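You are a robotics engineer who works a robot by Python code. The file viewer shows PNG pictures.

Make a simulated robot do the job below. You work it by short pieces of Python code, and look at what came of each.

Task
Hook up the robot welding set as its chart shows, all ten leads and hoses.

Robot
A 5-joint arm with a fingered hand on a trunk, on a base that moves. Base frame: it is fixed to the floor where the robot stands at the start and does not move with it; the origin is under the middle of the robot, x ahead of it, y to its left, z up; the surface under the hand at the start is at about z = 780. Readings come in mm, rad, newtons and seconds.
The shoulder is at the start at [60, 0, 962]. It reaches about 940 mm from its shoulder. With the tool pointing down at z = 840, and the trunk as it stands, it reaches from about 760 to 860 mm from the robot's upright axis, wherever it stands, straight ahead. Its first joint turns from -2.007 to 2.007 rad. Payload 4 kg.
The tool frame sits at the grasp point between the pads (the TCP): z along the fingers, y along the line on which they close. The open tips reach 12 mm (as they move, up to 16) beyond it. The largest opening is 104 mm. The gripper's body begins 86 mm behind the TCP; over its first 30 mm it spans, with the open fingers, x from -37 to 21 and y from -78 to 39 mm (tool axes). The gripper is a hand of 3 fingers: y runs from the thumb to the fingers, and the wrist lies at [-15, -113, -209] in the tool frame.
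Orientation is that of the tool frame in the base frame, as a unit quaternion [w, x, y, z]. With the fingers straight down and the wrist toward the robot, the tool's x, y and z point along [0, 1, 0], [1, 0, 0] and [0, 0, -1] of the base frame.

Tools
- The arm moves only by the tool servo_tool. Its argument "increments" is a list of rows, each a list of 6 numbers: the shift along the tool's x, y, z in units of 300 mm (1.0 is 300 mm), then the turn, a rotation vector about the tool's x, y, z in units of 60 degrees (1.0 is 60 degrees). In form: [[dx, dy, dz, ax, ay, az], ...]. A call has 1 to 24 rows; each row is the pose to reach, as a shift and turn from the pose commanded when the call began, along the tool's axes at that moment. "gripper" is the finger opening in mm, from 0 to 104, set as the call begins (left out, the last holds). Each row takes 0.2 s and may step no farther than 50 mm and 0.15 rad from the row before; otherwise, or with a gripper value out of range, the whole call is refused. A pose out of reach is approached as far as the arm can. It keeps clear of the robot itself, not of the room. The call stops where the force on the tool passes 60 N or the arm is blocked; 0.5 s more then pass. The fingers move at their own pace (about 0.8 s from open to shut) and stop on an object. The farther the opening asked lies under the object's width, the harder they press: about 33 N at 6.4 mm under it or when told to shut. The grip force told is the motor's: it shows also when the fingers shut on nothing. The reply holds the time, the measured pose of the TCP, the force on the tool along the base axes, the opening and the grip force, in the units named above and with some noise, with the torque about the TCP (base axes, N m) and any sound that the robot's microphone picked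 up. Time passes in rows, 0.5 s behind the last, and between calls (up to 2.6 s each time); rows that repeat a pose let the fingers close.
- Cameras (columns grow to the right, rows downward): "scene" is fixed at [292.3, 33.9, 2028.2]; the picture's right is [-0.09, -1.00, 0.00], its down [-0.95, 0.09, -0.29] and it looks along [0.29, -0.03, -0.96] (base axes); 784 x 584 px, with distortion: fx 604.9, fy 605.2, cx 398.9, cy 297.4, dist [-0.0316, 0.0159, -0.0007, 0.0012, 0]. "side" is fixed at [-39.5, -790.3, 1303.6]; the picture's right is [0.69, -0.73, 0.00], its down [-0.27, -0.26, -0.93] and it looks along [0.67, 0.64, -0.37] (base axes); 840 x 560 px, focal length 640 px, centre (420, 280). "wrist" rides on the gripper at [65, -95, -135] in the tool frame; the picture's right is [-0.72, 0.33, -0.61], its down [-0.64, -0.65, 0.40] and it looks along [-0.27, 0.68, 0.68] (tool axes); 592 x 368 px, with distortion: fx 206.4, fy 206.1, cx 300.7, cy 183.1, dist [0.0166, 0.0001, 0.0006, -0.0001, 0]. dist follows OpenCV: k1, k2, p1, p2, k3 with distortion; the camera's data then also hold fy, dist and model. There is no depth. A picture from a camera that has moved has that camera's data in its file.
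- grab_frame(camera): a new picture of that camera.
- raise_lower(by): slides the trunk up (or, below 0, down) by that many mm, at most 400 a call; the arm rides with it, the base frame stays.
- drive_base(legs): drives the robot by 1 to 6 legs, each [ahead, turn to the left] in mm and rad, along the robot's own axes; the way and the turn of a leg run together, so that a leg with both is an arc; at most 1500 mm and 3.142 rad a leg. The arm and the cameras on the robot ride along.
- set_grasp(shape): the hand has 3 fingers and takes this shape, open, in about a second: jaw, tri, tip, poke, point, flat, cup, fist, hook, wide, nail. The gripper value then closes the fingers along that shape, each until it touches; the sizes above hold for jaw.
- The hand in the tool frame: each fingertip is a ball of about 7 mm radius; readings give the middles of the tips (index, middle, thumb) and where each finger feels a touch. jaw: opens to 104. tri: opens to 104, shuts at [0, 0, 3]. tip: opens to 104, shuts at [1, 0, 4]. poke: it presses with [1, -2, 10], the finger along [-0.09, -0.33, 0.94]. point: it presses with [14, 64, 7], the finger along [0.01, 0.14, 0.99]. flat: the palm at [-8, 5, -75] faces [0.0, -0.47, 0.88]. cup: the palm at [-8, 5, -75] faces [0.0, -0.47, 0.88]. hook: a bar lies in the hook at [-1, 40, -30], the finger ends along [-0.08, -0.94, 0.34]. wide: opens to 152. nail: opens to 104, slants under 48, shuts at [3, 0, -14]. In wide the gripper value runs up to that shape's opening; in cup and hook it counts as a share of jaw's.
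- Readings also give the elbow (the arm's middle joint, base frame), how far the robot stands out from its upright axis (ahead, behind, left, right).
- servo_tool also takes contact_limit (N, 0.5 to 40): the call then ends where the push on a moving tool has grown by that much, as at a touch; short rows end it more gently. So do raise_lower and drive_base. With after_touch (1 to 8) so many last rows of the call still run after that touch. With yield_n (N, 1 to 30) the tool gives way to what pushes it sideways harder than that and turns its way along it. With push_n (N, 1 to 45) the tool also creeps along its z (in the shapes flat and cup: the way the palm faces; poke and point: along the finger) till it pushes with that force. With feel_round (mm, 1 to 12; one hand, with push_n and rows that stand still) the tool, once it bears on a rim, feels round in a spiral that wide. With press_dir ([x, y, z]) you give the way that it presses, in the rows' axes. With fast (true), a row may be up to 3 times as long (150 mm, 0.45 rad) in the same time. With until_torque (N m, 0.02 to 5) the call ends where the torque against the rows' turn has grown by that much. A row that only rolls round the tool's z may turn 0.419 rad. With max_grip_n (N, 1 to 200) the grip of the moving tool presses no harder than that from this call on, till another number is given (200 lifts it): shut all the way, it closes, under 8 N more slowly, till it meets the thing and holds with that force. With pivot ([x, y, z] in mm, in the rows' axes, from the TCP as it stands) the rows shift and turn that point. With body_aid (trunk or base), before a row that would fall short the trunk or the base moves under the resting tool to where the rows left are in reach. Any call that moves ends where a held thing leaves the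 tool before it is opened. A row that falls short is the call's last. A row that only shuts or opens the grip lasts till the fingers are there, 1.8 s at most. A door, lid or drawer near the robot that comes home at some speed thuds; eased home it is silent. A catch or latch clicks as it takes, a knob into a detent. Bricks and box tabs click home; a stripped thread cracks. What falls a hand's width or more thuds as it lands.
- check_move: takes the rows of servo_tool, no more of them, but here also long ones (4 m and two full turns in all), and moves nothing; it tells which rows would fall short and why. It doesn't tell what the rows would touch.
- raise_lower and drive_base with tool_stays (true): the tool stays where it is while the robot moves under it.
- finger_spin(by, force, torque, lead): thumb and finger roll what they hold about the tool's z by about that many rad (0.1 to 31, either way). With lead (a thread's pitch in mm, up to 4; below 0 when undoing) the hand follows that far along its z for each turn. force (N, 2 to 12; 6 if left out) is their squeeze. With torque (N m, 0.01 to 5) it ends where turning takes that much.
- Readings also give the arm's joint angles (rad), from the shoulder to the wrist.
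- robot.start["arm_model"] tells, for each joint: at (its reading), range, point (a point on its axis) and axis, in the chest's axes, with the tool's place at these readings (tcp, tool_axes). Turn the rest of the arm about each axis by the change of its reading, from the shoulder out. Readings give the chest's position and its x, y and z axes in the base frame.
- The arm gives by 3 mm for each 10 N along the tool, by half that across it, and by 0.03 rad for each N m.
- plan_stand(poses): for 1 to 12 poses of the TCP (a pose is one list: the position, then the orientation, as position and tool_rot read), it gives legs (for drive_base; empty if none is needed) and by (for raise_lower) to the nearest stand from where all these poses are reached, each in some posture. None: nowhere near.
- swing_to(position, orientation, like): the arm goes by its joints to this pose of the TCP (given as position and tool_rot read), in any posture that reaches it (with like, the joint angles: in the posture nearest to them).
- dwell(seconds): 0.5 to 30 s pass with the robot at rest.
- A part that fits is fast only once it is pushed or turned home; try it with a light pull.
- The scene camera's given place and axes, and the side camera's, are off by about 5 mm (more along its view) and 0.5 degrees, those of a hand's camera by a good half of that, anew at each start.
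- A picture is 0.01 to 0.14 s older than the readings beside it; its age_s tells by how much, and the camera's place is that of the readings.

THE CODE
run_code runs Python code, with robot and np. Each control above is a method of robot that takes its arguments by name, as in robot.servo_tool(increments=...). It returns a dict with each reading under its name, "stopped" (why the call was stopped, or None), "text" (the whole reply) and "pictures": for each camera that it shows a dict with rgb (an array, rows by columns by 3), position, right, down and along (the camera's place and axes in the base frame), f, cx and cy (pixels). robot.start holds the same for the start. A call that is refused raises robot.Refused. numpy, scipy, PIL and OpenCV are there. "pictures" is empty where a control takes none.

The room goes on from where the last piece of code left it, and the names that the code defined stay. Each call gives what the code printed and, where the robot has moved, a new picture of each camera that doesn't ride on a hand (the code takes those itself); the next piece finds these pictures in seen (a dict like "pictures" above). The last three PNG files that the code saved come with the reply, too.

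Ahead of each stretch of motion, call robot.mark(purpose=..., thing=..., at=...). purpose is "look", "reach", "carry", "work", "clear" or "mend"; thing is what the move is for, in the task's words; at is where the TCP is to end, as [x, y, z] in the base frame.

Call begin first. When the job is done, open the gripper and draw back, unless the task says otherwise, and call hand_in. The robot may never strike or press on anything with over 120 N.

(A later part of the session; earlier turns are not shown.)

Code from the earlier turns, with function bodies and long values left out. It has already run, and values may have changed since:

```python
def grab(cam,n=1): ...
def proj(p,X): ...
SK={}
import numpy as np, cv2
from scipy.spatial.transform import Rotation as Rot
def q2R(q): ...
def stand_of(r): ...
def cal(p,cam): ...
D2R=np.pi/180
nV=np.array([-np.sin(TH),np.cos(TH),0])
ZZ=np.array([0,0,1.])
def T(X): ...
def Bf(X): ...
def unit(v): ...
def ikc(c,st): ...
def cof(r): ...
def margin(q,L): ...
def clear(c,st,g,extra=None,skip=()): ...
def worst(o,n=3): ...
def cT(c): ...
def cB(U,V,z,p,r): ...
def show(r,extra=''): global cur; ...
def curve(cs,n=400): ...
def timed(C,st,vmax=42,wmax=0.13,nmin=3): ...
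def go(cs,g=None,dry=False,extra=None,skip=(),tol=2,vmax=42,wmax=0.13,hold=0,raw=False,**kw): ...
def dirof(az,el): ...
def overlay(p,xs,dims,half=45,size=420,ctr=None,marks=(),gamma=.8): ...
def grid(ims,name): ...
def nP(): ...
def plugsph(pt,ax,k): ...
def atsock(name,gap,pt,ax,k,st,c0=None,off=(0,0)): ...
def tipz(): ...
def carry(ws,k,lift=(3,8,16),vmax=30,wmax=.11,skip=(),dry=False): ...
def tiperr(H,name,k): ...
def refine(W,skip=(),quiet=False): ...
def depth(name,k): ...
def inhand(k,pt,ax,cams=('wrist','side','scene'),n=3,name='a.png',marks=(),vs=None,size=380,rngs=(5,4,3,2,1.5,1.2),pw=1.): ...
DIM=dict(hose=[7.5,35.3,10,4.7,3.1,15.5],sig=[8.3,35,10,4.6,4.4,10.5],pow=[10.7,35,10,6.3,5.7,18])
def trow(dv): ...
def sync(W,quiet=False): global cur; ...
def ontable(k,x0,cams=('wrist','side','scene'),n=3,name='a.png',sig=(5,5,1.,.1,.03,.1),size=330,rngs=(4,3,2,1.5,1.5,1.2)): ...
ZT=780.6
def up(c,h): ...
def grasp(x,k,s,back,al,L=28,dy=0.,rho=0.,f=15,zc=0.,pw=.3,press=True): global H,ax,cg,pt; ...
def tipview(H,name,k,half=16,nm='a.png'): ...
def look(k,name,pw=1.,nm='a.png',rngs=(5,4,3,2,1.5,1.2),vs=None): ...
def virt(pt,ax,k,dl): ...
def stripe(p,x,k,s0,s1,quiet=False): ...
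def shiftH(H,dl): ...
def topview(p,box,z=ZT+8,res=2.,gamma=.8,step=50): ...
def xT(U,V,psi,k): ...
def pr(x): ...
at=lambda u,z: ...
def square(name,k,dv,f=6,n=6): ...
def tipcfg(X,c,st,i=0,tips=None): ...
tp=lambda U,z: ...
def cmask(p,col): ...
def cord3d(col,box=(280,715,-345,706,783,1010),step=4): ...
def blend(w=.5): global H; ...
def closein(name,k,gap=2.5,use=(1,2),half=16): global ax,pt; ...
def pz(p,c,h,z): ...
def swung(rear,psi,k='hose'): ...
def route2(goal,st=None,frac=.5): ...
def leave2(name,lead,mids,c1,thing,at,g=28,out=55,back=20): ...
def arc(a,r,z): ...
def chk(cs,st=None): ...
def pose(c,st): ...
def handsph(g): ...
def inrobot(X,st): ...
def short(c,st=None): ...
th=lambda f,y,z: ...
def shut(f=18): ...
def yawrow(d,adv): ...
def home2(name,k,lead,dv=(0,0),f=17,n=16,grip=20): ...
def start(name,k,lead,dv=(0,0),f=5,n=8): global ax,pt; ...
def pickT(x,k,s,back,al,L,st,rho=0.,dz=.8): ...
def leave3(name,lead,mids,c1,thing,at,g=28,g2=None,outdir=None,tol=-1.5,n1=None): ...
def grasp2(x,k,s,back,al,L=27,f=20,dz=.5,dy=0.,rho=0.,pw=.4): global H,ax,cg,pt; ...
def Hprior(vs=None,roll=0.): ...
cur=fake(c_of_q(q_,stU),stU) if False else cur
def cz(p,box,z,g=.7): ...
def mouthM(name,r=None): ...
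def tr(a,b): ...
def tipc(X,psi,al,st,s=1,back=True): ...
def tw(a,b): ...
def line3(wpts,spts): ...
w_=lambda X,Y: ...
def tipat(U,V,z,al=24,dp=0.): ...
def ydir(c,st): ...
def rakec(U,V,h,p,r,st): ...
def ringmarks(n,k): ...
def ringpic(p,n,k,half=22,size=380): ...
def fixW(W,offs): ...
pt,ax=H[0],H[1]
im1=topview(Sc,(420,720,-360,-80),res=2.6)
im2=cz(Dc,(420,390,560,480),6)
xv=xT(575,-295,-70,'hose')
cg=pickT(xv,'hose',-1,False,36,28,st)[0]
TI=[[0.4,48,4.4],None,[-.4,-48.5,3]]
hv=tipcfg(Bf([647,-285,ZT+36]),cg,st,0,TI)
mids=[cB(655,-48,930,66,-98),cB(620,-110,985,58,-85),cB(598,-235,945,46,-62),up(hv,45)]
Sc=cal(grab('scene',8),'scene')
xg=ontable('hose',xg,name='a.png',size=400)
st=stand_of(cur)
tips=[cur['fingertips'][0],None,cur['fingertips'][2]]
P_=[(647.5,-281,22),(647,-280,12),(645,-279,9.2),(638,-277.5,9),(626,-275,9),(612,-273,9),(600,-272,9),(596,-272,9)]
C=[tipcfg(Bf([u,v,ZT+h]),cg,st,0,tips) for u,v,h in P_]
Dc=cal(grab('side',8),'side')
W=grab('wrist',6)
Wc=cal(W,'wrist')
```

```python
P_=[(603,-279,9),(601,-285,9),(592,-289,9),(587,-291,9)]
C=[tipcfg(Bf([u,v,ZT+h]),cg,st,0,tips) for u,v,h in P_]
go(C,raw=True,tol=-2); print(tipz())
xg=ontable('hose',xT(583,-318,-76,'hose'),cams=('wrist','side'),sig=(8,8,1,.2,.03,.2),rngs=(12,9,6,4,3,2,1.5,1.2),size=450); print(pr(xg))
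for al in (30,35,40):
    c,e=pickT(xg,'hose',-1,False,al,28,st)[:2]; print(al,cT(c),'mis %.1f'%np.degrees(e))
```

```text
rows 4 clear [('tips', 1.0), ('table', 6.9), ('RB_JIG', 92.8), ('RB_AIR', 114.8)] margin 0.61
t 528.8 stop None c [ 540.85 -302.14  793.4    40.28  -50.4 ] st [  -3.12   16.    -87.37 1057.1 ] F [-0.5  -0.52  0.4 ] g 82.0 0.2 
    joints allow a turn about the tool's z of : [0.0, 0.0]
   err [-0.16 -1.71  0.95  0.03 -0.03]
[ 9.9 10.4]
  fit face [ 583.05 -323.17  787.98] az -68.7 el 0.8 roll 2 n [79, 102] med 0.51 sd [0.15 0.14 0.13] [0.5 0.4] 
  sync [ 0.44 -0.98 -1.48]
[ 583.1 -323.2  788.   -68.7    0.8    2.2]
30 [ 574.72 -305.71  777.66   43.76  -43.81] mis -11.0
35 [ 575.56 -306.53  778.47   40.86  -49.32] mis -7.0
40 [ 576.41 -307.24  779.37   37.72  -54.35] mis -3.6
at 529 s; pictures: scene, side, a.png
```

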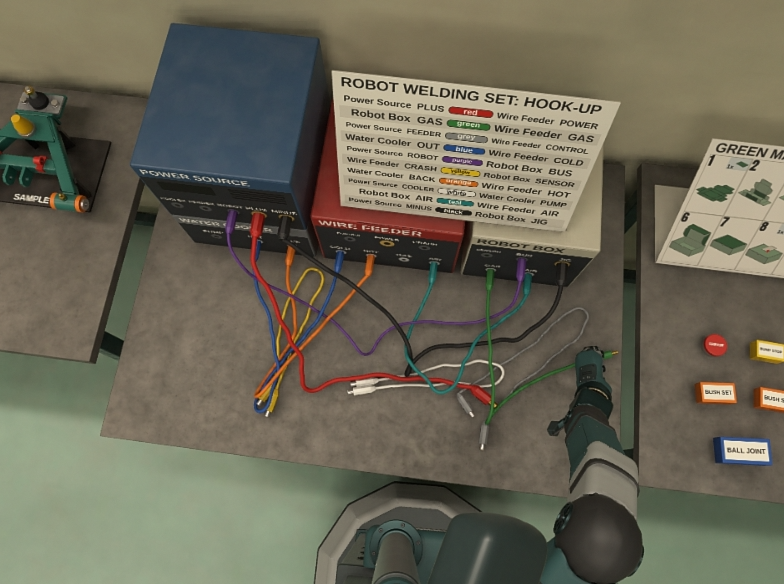

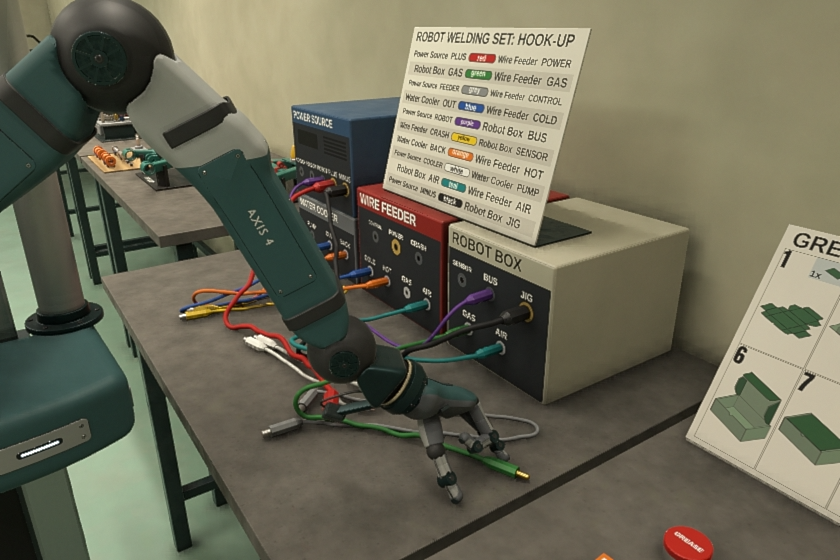

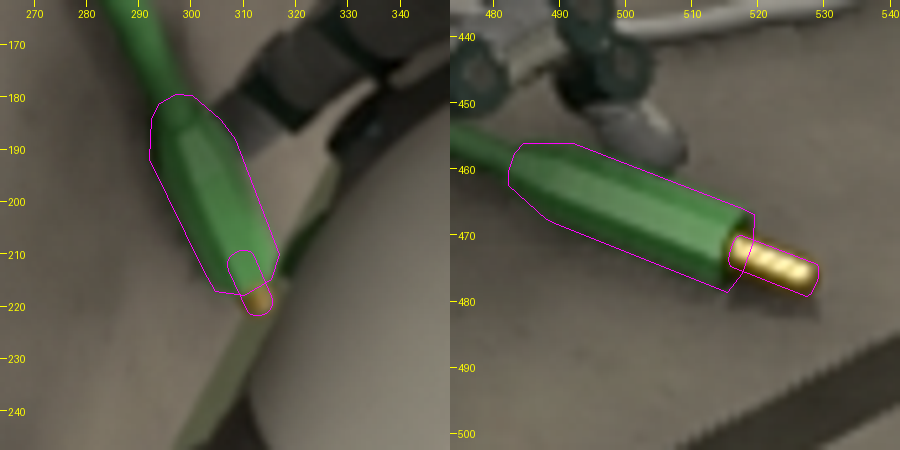

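```python
cg=pickT(xg,'hose',-1,False,37,28,st)[0]; c0=cof(cur); c1=up(cg,c0[2]-cg[2]+2)
robot.mark(purpose='reach',thing='green hose, plug for Wire Feeder GAS',at=cg[:3].tolist())
go([c0+(c1-c0)*t for t in (.4,.8)],raw=True,tol=-2)
go([c0+(c1-c0)*t for t in (.96,1.)],g=28,raw=True,tol=-2); print(cur['fingertips'],tipz())
xg=ontable('hose',xg,name='b.png',size=400,cams=('wrist','side')); print(pr(xg))
ok=grasp(xg,'hose',-1,False,37,L=28,f=20); print(ok,pt,ax,np.degrees(np.arcsin(ax[2])))
```

```text
rows 2 clear [('tips', 1.3), ('table', 7.1), ('RB_JIG', 91.5), ('RB', 113.7)] margin 0.66
t 529.7 stop None c [ 568.47 -304.09  795.5    40.12  -50.79] st [  -3.24   16.08  -87.37 1057.1 ] F [0.76 0.27 0.7 ] g 82.0 0.0 
    joints allow a turn about the tool's z of : [0.0, 0.0]
   err [-0.51  1.99  1.98  0.35  0.42]
rows 2 clear [('tips', 16.8), ('table', 17.4), ('RB_JIG', 87.1), ('RB', 110.1)] margin 0.73
t 530.5 stop None c [ 576.66 -307.45  793.3    39.46  -51.09] st [  -3.1    15.9   -87.37 1057.1 ] F [ 0.72  0.46 -0.6 ] g 39.6 0.0 
    joints allow a turn about the tool's z of : [0.0, 0.0]
   err [ 0.76 -0.63 -0.62 -0.17  0.3 ]
[[1.7, 25.0, -13.7], [-8.7, -3.9, -47.6], [1.6, -26.0, -14.4]] [22.77 23.12]
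  fit face [ 582.68 -322.88  788.47] az -69.4 el 0.4 roll 0 n [78, 87] med 0.39 sd [0.19 0.18 0.15] [0.46 0.4 ] 
  sync [0.21 0.66 0.26]
[ 582.7 -322.9  788.5  -69.4    0.4    0.4]
mis -4.9
rows 4 clear [('tips', 4.3), ('table', 4.9), ('RB_JIG', 88.2), ('RB', 106.0)] margin 0.73
t 532.0 stop None c [ 574.93 -308.44  781.8    39.14  -51.85] st [  -3.12   16.    -87.37 1057.1 ] F [-0.59 -0.13  0.5 ] g 28.0 0.1 
    joints allow a turn about the tool's z of : [0.0, 0.0]
   err [-0.91 -2.01  0.48 -0.49 -0.46]
t 533.1 stop None c [ 575.82 -306.4   778.7    39.18  -51.82] st [  -3.34   16.06  -87.37 1057.2 ] F [-0.74 -0.36  3.  ] g 28.2 0.2 
    mean force : [-0.22, 0.19, 0.83]
    touch : [[6.4, 16.4, -5.9], None, [8.3, -16.8, -7.4]]
    joints allow a turn about the tool's z of : [0.0, 0.0]
tips at [7.58 8.48]
t 533.8 stop None c [ 576.55 -306.45  778.9    39.16  -51.69] st [  -3.26   16.18  -87.37 1057.1 ] F [0.76 0.27 3.3 ] g 17.7 0.1 
    mean force : [0.26, -0.03, 2.82]
    touch : [[7.3, 8.9, -6.9], None, [8.0, -12.1, -8.2]]
    joints allow a turn about the tool's z of : [0.0, 0.0]
t 534.6 stop None c [ 575.89 -305.78  780.3    39.33  -51.48] st [  -3.92   16.85  -87.48 1056.8 ] F [-0.59  1.31  5.8 ] g 10.9 20.0 
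    mean force : [0.69, 0.19, 4.88]
    touch : [[3.9, 8.3, -8.8], None, [1.9, -7.7, -11.2]]
    joints allow a turn about the tool's z of : [0.0, 0.0]
[[5.4, 10.6, -13.9], [-8.1, -3.7, -51.6], [3.4, -14.7, -15.8]] [ 7.53 10.17]
  fit face [ 578.72 -323.68  789.06] az -75.2 el 1.6 roll 1 n [49, 87, 33] med 0.40 sd [0.16 0.17 0.16] [0.53 0.42] 
  in hand [-21.08  -3.01   1.75] [-0.815, -0.019, 0.579] offset y,out [-0.51 -1.18] L 30.4
True [-21.08  -3.01   1.75] [-0.81 -0.02  0.58] 35.407441477050384
at 535 s; pictures: scene, side, b.png, a.png
```

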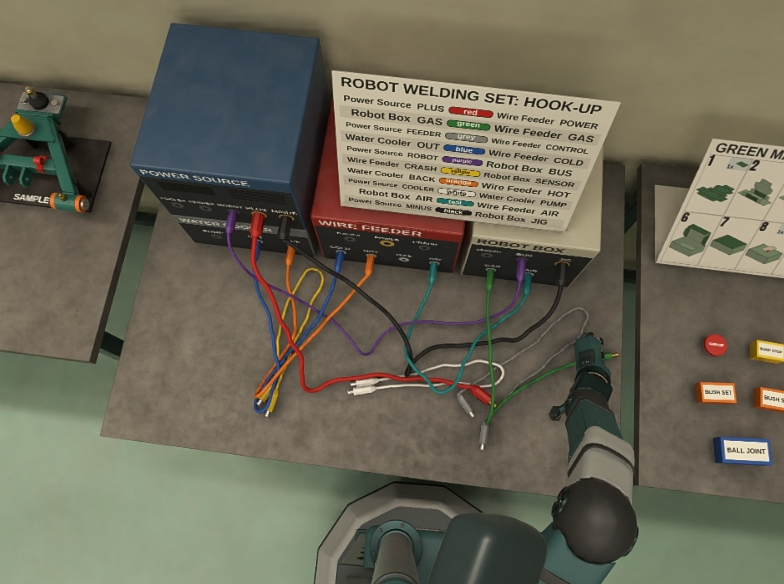

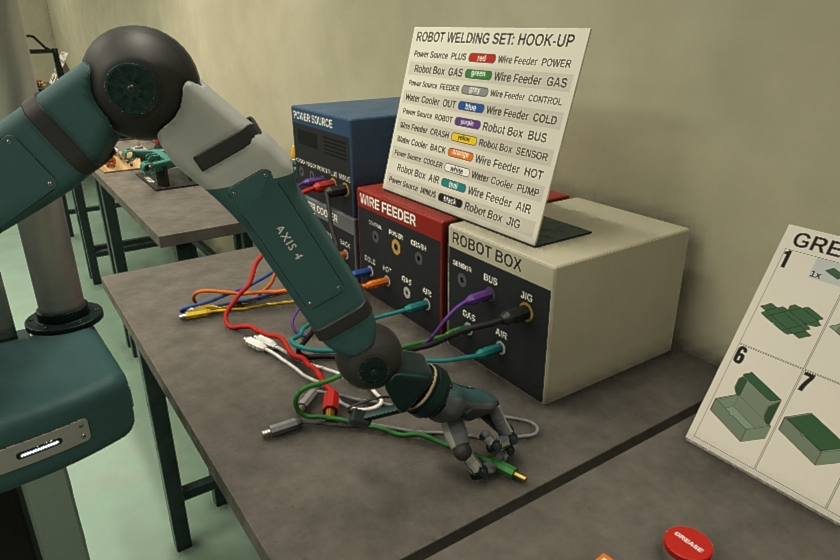

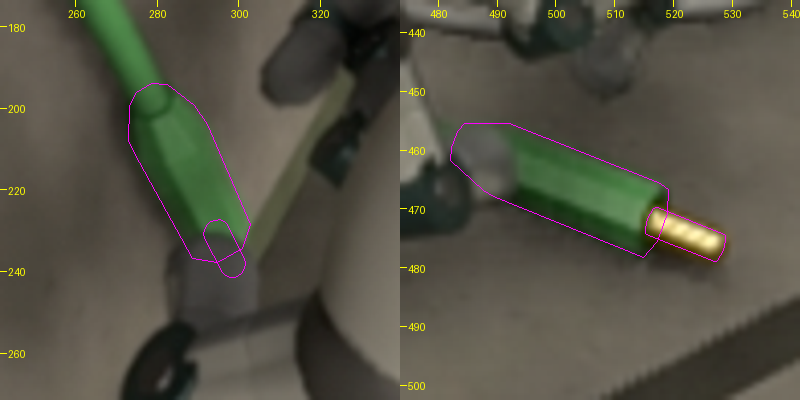

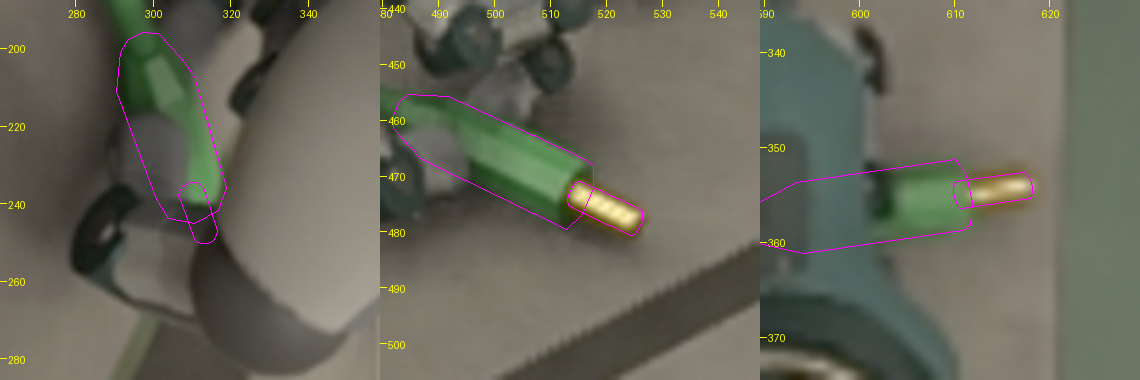

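```python
st=stand_of(cur); pv,av=virt(pt,ax,'hose',-8); print(np.degrees(np.arcsin(av[2])))
ci=atsock('WF_GAS',16,pv,av,'hose',st); p_,r_=np.degrees(ci[3:]); print(cT(ci))
cd=atsock('WF_GAS',-16,pv,av,'hose',st); print(ikc(cd,st)[2],margin(*ikc(cd,st)[0:3:2]),worst(clear(cd,st,9,skip=('WF_GAS',))[0],4))
u0,v0=cT(ci)[:2]
ws=[cB(568,-292,875,46,-58),cB(565,-190,965,55,-70),cB(595,-20,995,62,-80),cB(640,105,975,p_-1,r_),cB(u0-2,v0-1,915,p_,r_),cB(u0,v0,862,p_,r_),ci]
robot.mark(purpose='carry',thing='green plug to Wire Feeder GAS',at=ci[:3].tolist())
carry(ws,'hose',vmax=30,wmax=.11,skip=('WF_GAS',))
H3=H=look('hose','WF_GAS',pw=.4); print(np.degrees(np.arcsin(H[1][2])),cur['fingertips'])
```

```text
27.40944350024467
[670.77 133.77 829.56  68.03 -89.07]
651.4221350666024 0.13352264430550065 [('WF_HOT', 4.0), ('WF', 10.6), ('WF_AIR', 33.3), ('table', 38.4)]
rows 28 clear [('table', 2.9), ('tips', 3.7), ('WF_HOT', 6.8), ('WF', 15.3)] margin 0.12
t 538.7 stop None c [ 577.21 -102.99  979.5    58.29  -74.86] st [  -2.76   15.26  -87.37 1058.1 ] F [-0.43 -0.4  -1.2 ] g 8.9 8.7 
    touch : [[1.7, 6.3, -11.8], None, [2.3, -8.0, -11.2]]
    joints allow a turn about the tool's z of : [0.0, 0.0]
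t 540.8 stop None c [642.24 102.71 959.    66.95 -89.  ] st [  -3.03   15.1   -87.37 1058.1 ] F [ 0.1  -1.41 -1.  ] g 8.8 20.1 
    touch : [[4.1, 5.6, -13.3], None, [2.5, -8.4, -16.0]]
    out of reach, approached as far as the arm can : row 8 (row 8: the arm would meet the robot's body; short by 7.0 mm and 0.017 rad)
    joints allow a turn about the tool's z of : [0.175, -0.175]
   err [-28.53 -31.06 129.44  -1.07   0.08]
  rings ['RB_SENSOR'] shift [ 0.17  0.99 -0.5 ] [ 0.09  0.06 -0.01] res 0.05
  fit face [659.67  98.62 970.23] az -9.7 el 2.5 roll -33 n [19, 33, 0] med 0.69 sd [0.56 0.5  0.34] [1.04 0.63] 
  in hand [-18.81  -8.69   1.58] [-0.853, -0.146, 0.501] offset y,out [-2.05  4.15] L 28.1
  tip-socket [-46.61 -38.91 134.96] ang [-9.51  2.47]
30.068821915662102 [[5.3, 9.5, -14.5], [-9.5, -2.1, -59.7], [0.5, -13.0, -16.4]]
at 541 s; pictures: scene, side, a.png
```

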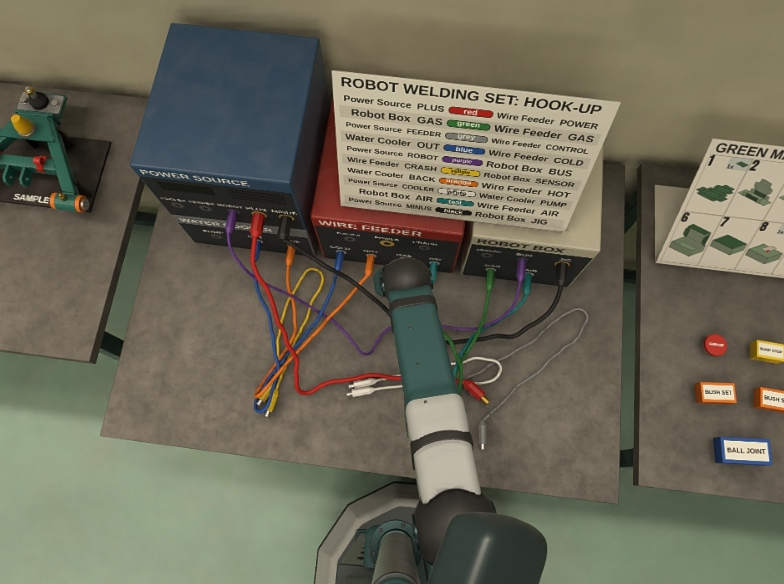

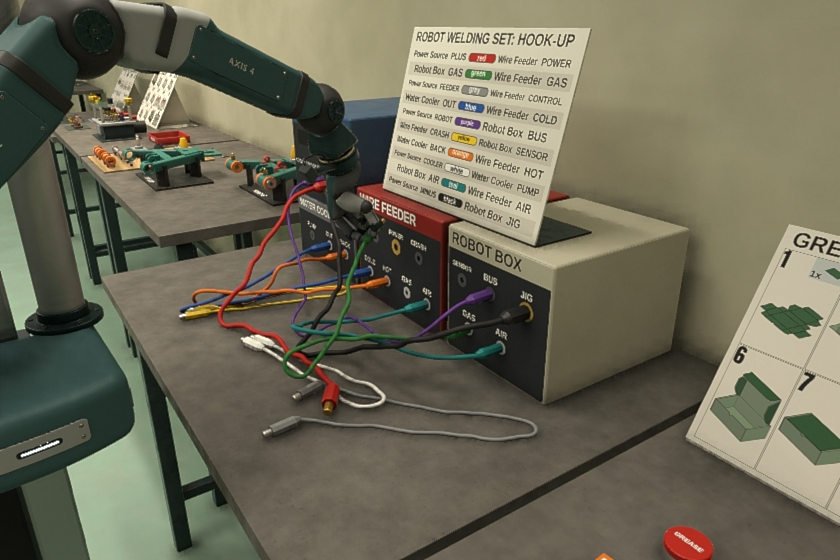

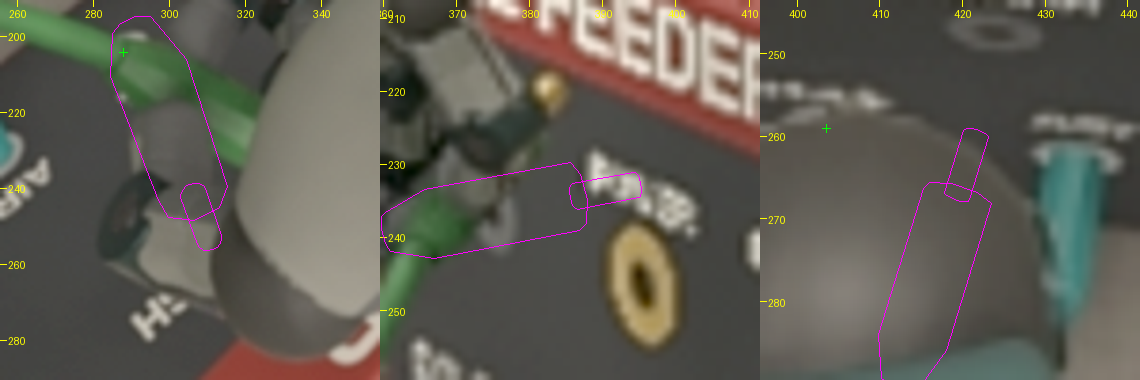

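```python
vs=H[3]; ims=[]
for al in (-25,-12):
    a_=unit([-np.cos(al*D2R),-.1,np.sin(al*D2R)]); p_=np.array([3,-1.7,-15.4])+30*a_
    Hh=inhand('hose',p_,a_,pw=.4,vs=vs,name=None,rngs=(5,4,3,2,1.5,1.2)); print(np.degrees(np.arcsin(Hh[1][2])))
    ims.append([overlay(cal(p,c),[Hh[2]],[DIM['hose']],size=330) for p,c in vs])
grid(ims,'a.png')
st=stand_of(cur); c0=cof(cur); print(cur['joint angles'])
for ws_ in ([cB(655,102,920,68,-89),cB(668,112,870,68,-89),ci,cd],):
    C=list(timed(curve([c0]+ws_),st,20,.1)); r=chk(C)
```

```text
fit face [641.89 113.71 998.75] az 29.8 el 59.0 roll -42 n [62, 31, 0] med 0.68 sd [0.47 0.41 0.42] [0.77 1.21] 
  in hand [-17.69 -12.07 -35.09] [-0.793, -0.248, -0.557] offset y,out [-2.47 -4.41] L 29.8
-33.830578374500206
  fit face [656.89 115.12 985.58] az 19.7 el 27.0 roll -14 n [43, 38, 0] med 0.76 sd [0.42 0.42 0.3 ] [0.71 0.65] 
  in hand [-26.23  -3.37 -19.22] [-0.995, 0.017, -0.102] offset y,out [-2.13 -0.64] L 29.3
-5.858033209384361
[-1.805, 0.682, 0.0, 1.318, 0.0, 0.738, -1.555]
every row is in reach
fingertips at the last pose, as now bent (base frame): [[708.0, -1.0, 836.0], [703.0, 16.0, 881.0], [707.0, -18.0, 851.0]]
at 541 s; pictures: scene, side, a.png
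```

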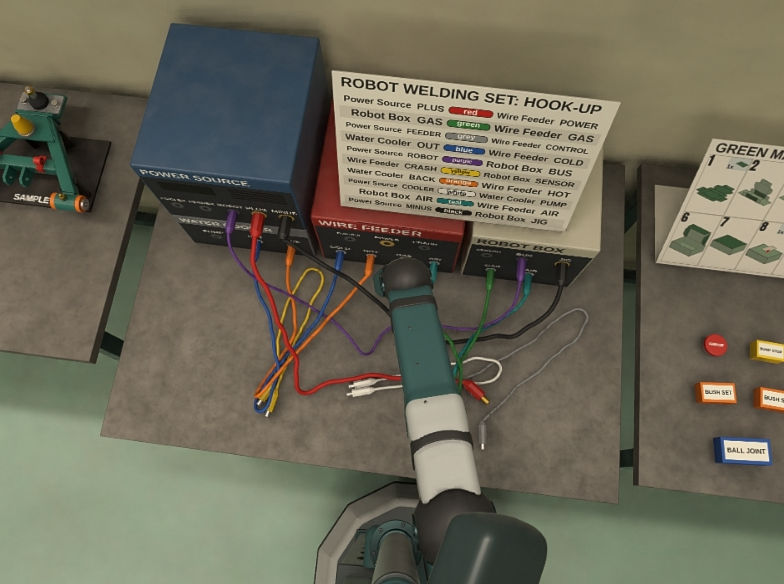

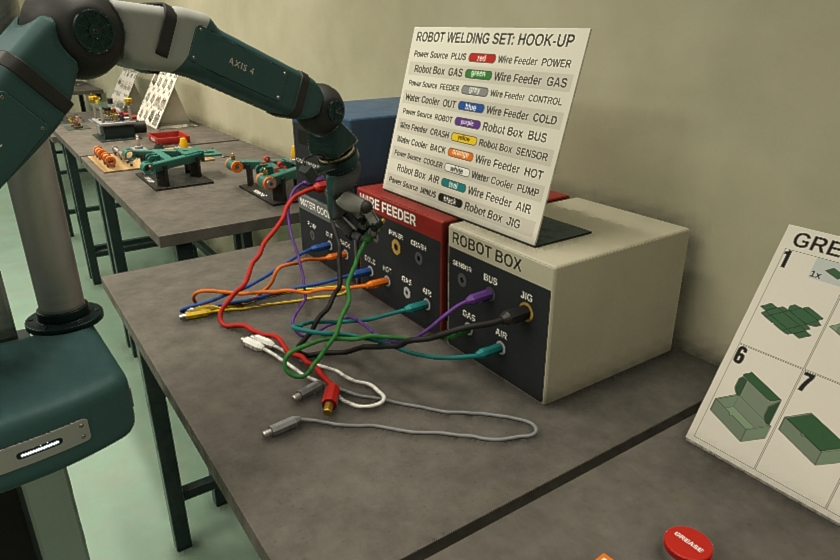

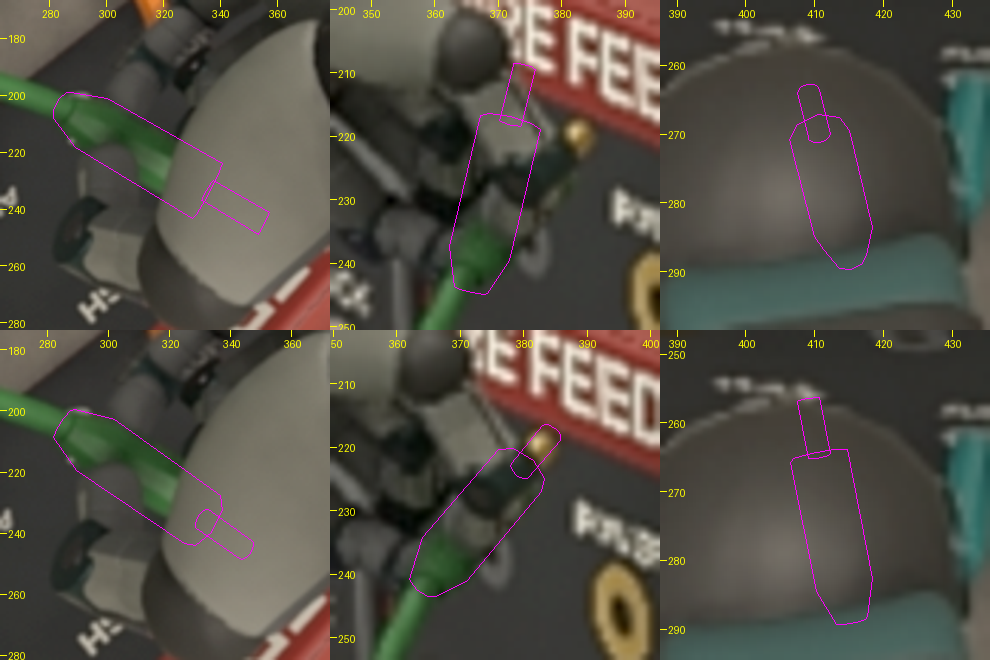

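```python
pt,ax=Hh[0],Hh[1]
ws=[cB(652,103,920,68,-89),cB(660,124,880,68,-89),cB(658,146,850,68,-89),cB(660,143,830,68,-89),cB(666,131,826,68,-89)]
C=list(timed(curve([c0]+ws),st,18,.1)); r=chk(C); go(C,raw=True,dry=True,extra=plugsph(pt,ax,'hose'))
if r['text'].startswith('every'):
    go(C,raw=True,tol=-1.5,extra=plugsph(pt,ax,'hose'))
    vs=[(refine(grab('wrist',4)),'wrist'),(grab('side',6),'side'),(grab('scene',6),'scene')]; ims=[]
    for al in (0,20):
        a_=unit([-np.cos(al*D2R),0,np.sin(al*D2R)]); p_=np.array([3,-1.7,-15.])+29.5*a_
        Hh=inhand('hose',p_,a_,pw=.4,vs=vs,name=None,rngs=(5,4,3,2,1.5,1.2)); print(np.degrees(np.arcsin(Hh[1][2])))
        ims.append([overlay(cal(p,c),[Hh[2]],[DIM['hose']],size=330) for p,c in vs])
    grid(ims,'a.png')
```

```text
every row is in reach
fingertips at the last pose, as now bent (base frame): [[672.0, 4.0, 832.0], [666.0, 21.0, 877.0], [670.0, -13.0, 848.0]]
rows 11 clear [('WF_HOT', 2.1), ('WF', 27.1), ('WF_AIR', 29.2), ('table', 35.1)] margin 0.10
rows 11 clear [('WF_HOT', 2.1), ('WF', 27.1), ('WF_AIR', 29.2), ('table', 35.1)] margin 0.10
t 544.2 stop None c [666.19 129.83 830.1   67.88 -89.02] st [  -2.76   15.26  -87.37 1058.1 ] F [-0.83 -0.89  1.6 ] g 7.8 8.8 
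    touch : [[3.4, 6.4, -13.7], None, [1.6, -8.8, -14.6]]
    joints allow a turn about the tool's z of : [0.175, -0.175]
   err [ 0.19 -1.17  4.1  -0.12 -0.02]
  no rings
  fit face [682.95 144.39 851.1 ] az 23.5 el 18.3 roll -51 n [43, 29, 0] med 0.34 sd [0.21 0.27 0.33] [0.36 0.57] 
  in hand [-26.4    1.55 -14.88] [-0.992, 0.129, -0.016] offset y,out [-0.52 -0.72] L 28.8
-0.9238731267404006
  fit face [682.94 144.17 851.17] az 23.4 el 18.3 roll -45 n [41, 28, 0] med 0.36 sd [0.21 0.27 0.31] [0.44 0.56] 
  in hand [-26.35   1.32 -14.82] [-0.992, 0.128, -0.015] offset y,out [-0.72 -0.69] L 28.7
-0.8493165031323144
at 544 s; pictures: scene, side, a.png
```

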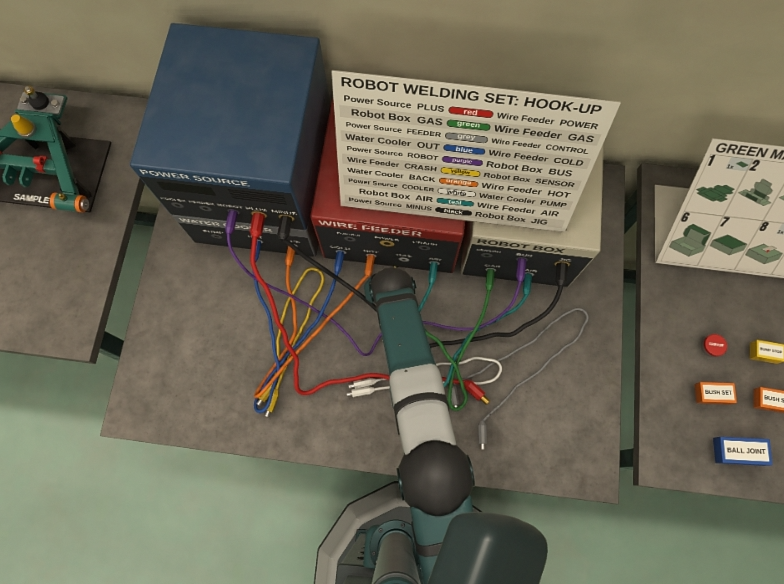

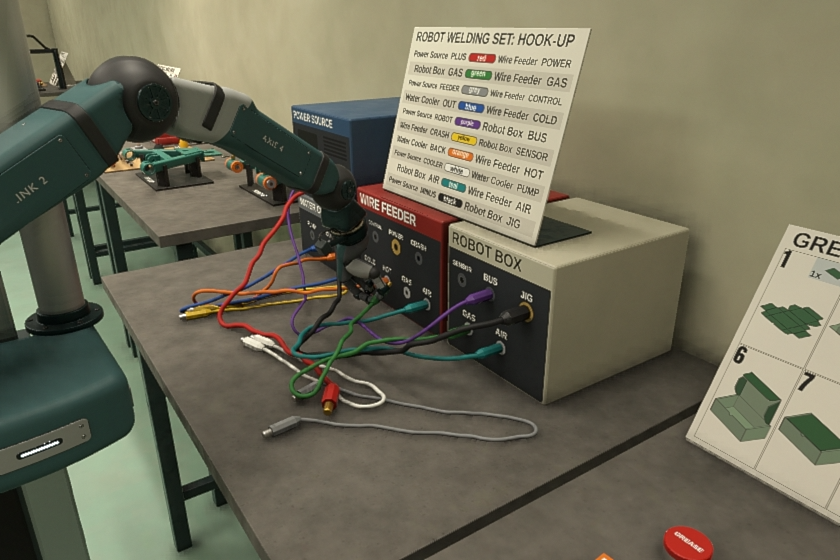

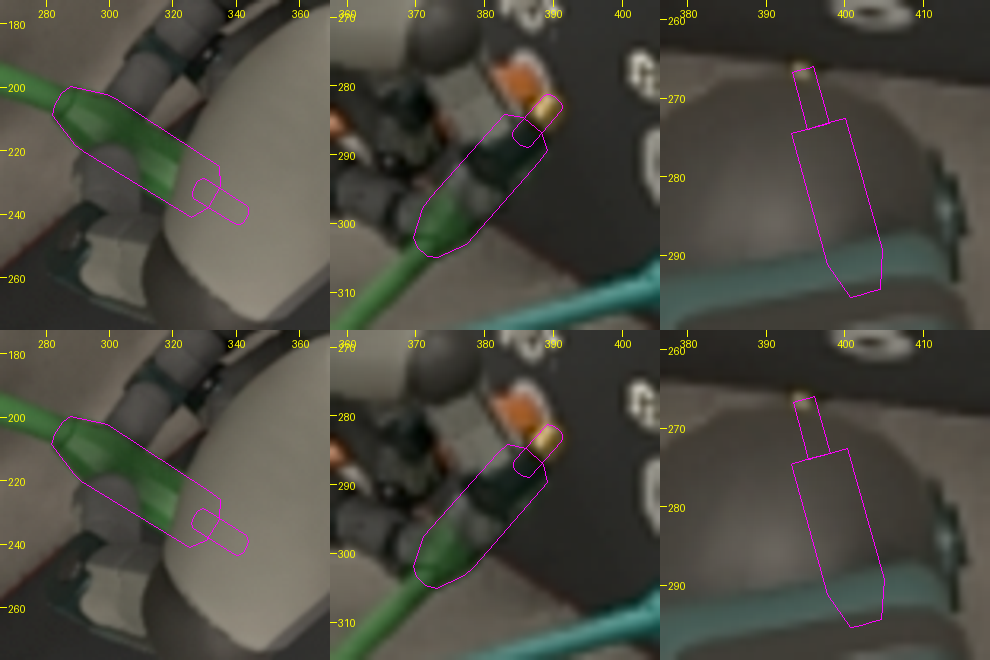

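```python
H=Hh; pt,ax=H[0],H[1]; sync(H[3][0][0],True); st=stand_of(cur)
for dl in (16,22,27):
    pv,av=virt(pt,ax,'hose',dl); c=atsock('WF_GAS',-2,pv,av,'hose',st,c0=cof(cur)); print(dl,cT(c),worst(clear(c,st,9,skip=('WF_GAS',))[0],4))
    a2=Rot.from_rotvec([0,dl*D2R,0]).apply(ax); p2=np.array([3,-1.7,-15.])+29*a2; c=atsock('WF_GAS',-16,p2,a2,'hose',st,c0=cof(cur)); print('   end',cT(c),round(ikc(c,st)[2]),worst(clear(c,st,9,skip=('WF_GAS',))[0],4))
```

```text
16 [687.19 122.6  813.43  72.77 -76.09] [('WF_HOT', 6.7), ('WF', 14.9), ('WF_AIR', 17.3), ('table', 25.1)]
   end [700.14 128.28 823.84  72.76 -75.94] 673 [('WF', 1.9), ('WF_HOT', 4.8), ('WF_AIR', 26.3), ('table', 35.5)]
22 [690.03 120.82 810.19  67.79 -79.44] [('WF_HOT', 7.6), ('WF_AIR', 13.8), ('WF', 15.3), ('table', 21.6)]
   end [701.52 128.76 824.48  67.74 -79.07] 653 [('WF', 3.8), ('WF_HOT', 5.2), ('WF_AIR', 25.8), ('table', 36.0)]
27 [692.69 119.41 807.72  63.65 -82.26] [('WF_HOT', 9.4), ('WF_AIR', 11.4), ('WF', 15.3), ('table', 18.6)]
   end [702.61 129.18 825.14  63.58 -81.69] 636 [('WF_HOT', 5.3), ('WF', 5.4), ('WF_AIR', 25.5), ('table', 36.2)]
at 544 s; pictures: none, as the robot has not moved
```

```python
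av=unit([-np.cos(26*D2R),.04,np.sin(26*D2R)])
def tipcfg_s(name,k,gap,av,off=(0,0)):
    tip=pt+ax*DIM[k][5]; return atsock(name,gap,tip-av*DIM[k][5],av,k,stand_of(cur),c0=cof(cur),off=off)
cp=tipcfg_s('WF_GAS','hose',4.5,av); print(cT(cp))
mid=(cof(cur)+cp)/2; mid[:3]-=nP()*3
go([mid,cp],vmax=9,wmax=.06,tol=-2)
H3=look('hose','WF_GAS',pw=.4,nm='b.png',rngs=(4,3,2,1.5,1.2)); sync(H3[3][0][0],True); H=H3; tipview(H,'WF_GAS','hose',half=18); print(np.degrees(np.arcsin(H[1][2])))
```

```text
[686.16 115.74 810.09  67.09 -86.98]
rows 6 clear [('WF_AIR', 9.4), ('WF_HOT', 11.6), ('table', 19.9), ('WF', 24.6)] margin 0.13
t 546.0 stop None c [686.22 117.96 809.2   66.86 -86.78] st [  -2.76   15.26  -87.37 1058.1 ] F [-1.16 -1.27  1.2 ] g 7.3 13.1 
    touch : [[2.2, 5.7, -12.2], None, [3.5, -7.9, -15.2]]
    joints allow a turn about the tool's z of : [0.175, -0.175]
   err [ 0.06  2.22 -0.89 -0.23  0.2 ]
  no rings
  fit face [704.12 129.65 829.3 ] az 17.3 el 20.3 roll -42 n [44, 18, 0] med 0.31 sd [0.32 0.43 0.48] [0.52 0.96] 
  in hand [-26.65   0.17 -14.9 ] [-0.996, 0.088, -0.005] offset y,out [-1.04 -0.53] L 28.8
  tip-socket [-3.73 -0.53 -1.1 ] ang [17.57 20.29]
-0.3050717373461208
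at 546 s; pictures: scene, side, b.png, a.png
```

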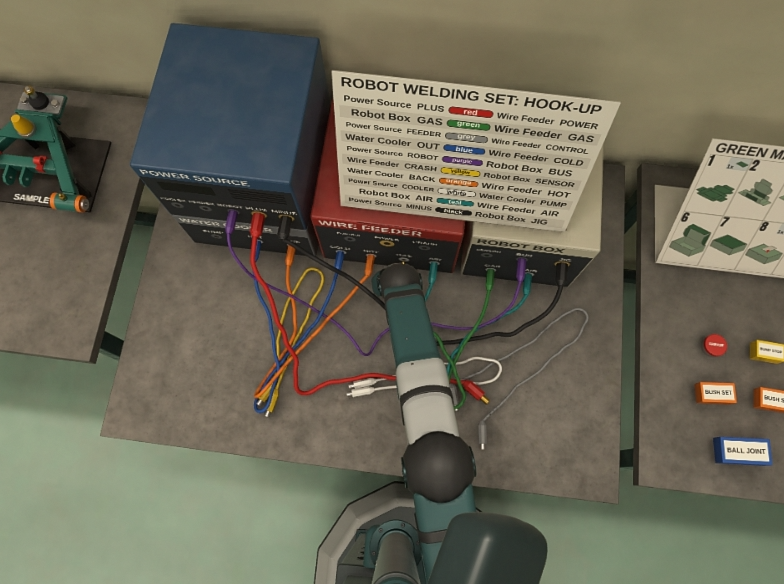

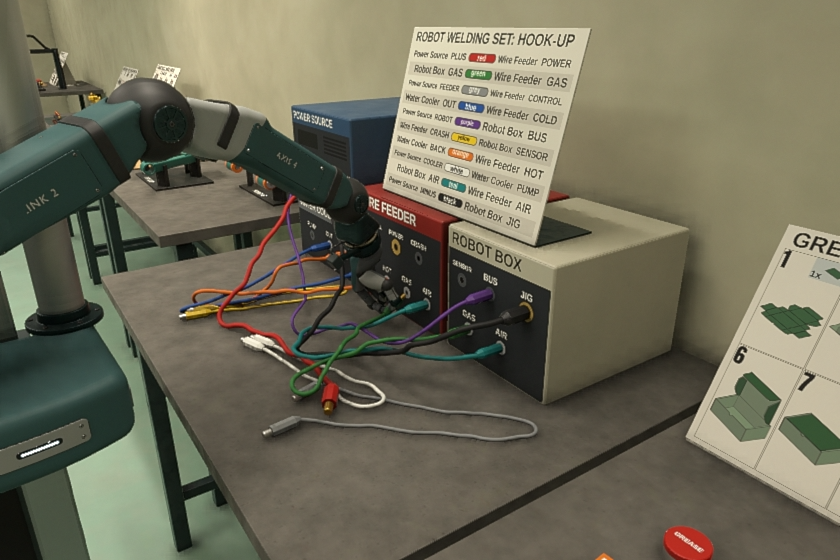

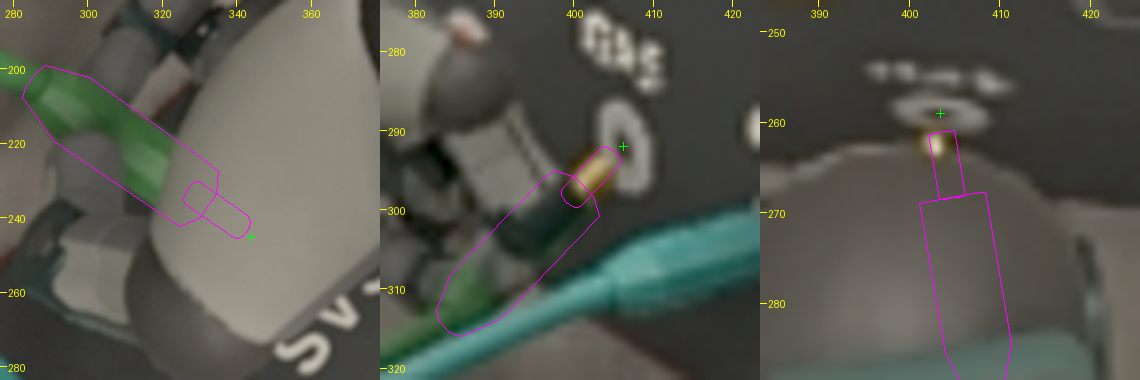

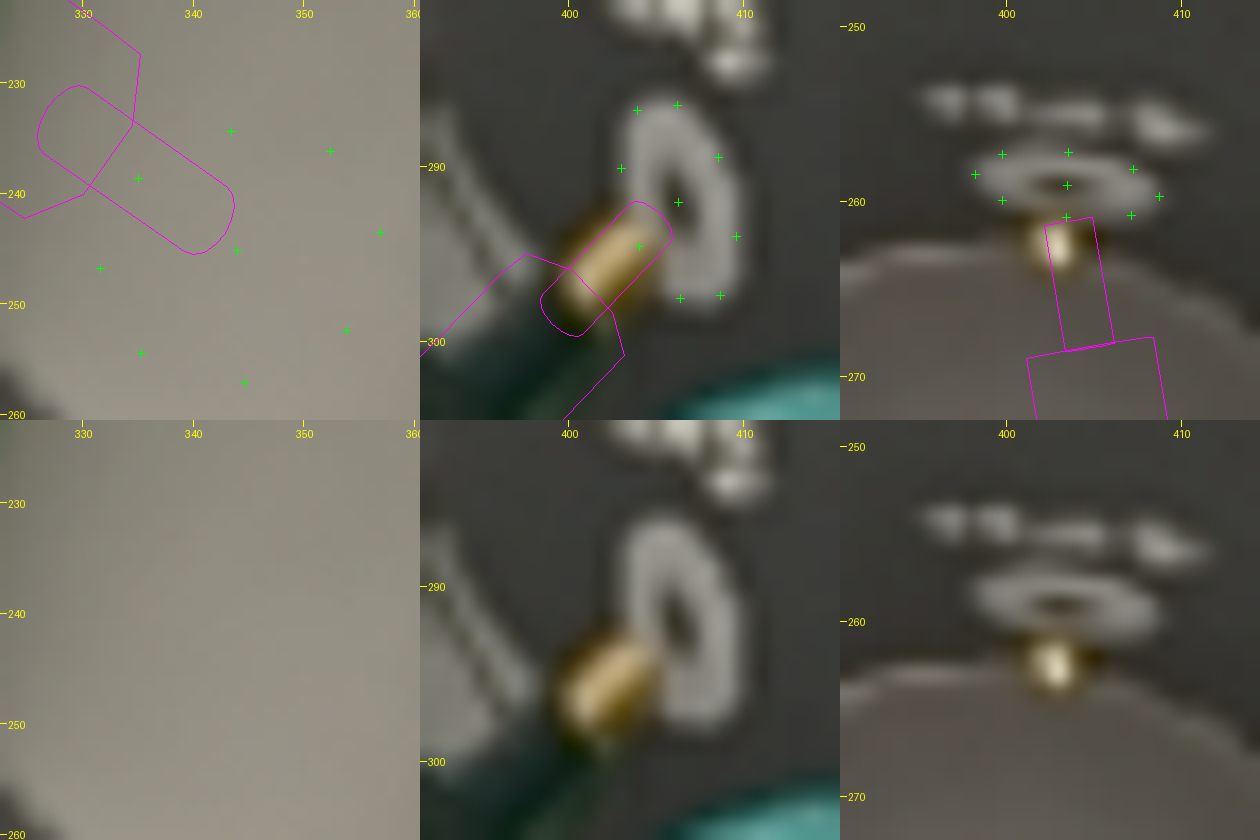

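```python
Dc=cal(*H[3][1]); Sc=cal(*H[3][2])
tipm=H[2][:3]+dirof(*H[2][3:5])*16; print(proj(Dc,tipm[None]),proj(Sc,tipm[None]))
Xt=tr((402.9,261.3),(404.1,293.7)); e=Xt-SK['WF_GAS']; print(e@nP(),e@np.cross(ZZ,nP()),e[2])
print(stripe(Dc,H[2],'hose',7,12)); 
H=shiftH(H3,Xt-tipm); tiperr(H,'WF_GAS','hose'); tipview(H,'WF_GAS','hose',half=13)
```

```text
[[404.78 293.15]] [[403.52 260.93]]
-4.310284220892772 0.7643339550238171 -2.5004376883267696
  stripe [0.28 0.34 0.41 0.47 0.58] th -44
(array([ 0.3 , -0.7 , -0.65]), np.float64(0.4151425144870318))
  tip-socket [-4.31  0.76 -2.5 ] ang [17.57 20.29]
at 546 s; pictures: a.png
```

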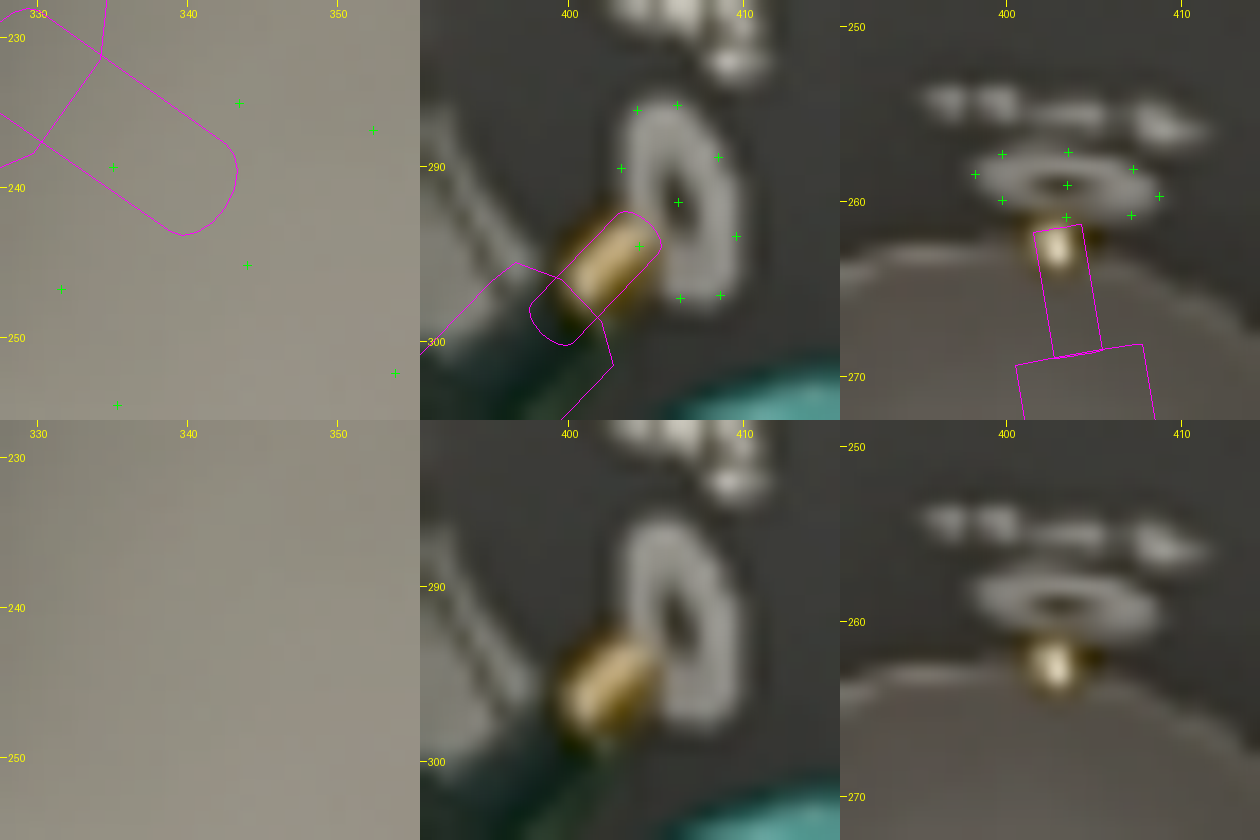

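```python
pt,ax=H[0],H[1]; vV=np.cross(ZZ,nP())
robot.mark(purpose='work',thing='green plug into Wire Feeder GAS',at=(np.array(cur['position'])+nP()*16+vV*12+ZZ*16).tolist())
d0=-vV*.7+ZZ*2.3+nP()*1.2
show(robot.servo_tool(increments=[trow(d0)]))
pd=unit(nP()+vV*.15+ZZ*.2); R=q2R(cur['tool_rot'])
show(robot.servo_tool(increments=[[0]*6]*7,push_n=4,press_dir=(R.T@pd).tolist())); sync(grab('wrist',3),True); print(depth('WF_GAS','hose'))
vs=[(grab('wrist',4),'wrist'),(grab('side',8),'side'),(grab('scene',8),'scene')]; Hp=Hprior(vs,roll=H[2][5]); tipview(Hp,'WF_GAS','hose',half=15)
```

```text
t 546.7 stop None c [688.25 118.5  809.9   66.86 -86.78] st [  -2.86   15.24  -87.37 1058.1 ] F [-1.1  -1.56 -0.1 ] g 7.3 9.1 
    touch : [[1.6, 5.9, -13.4], None, [1.6, -8.9, -14.8]]
    joints allow a turn about the tool's z of : [0.175, -0.175]
t 548.6 stop None c [690.97 115.81 811.    66.86 -87.06] st [  -2.96   15.22  -87.37 1058.1 ] F [-1.7  -0.67  0.6 ] g 7.2 19.0 
    mean force : [-1.52, -0.46, 0.1]
    touch : [[1.8, 5.8, -12.4], None, [2.5, -9.8, -14.8]]
    joints allow a turn about the tool's z of : [0.175, -0.175]
[-0.87  0.7  -0.1 ]
at 549 s; pictures: scene, side, a.png
```

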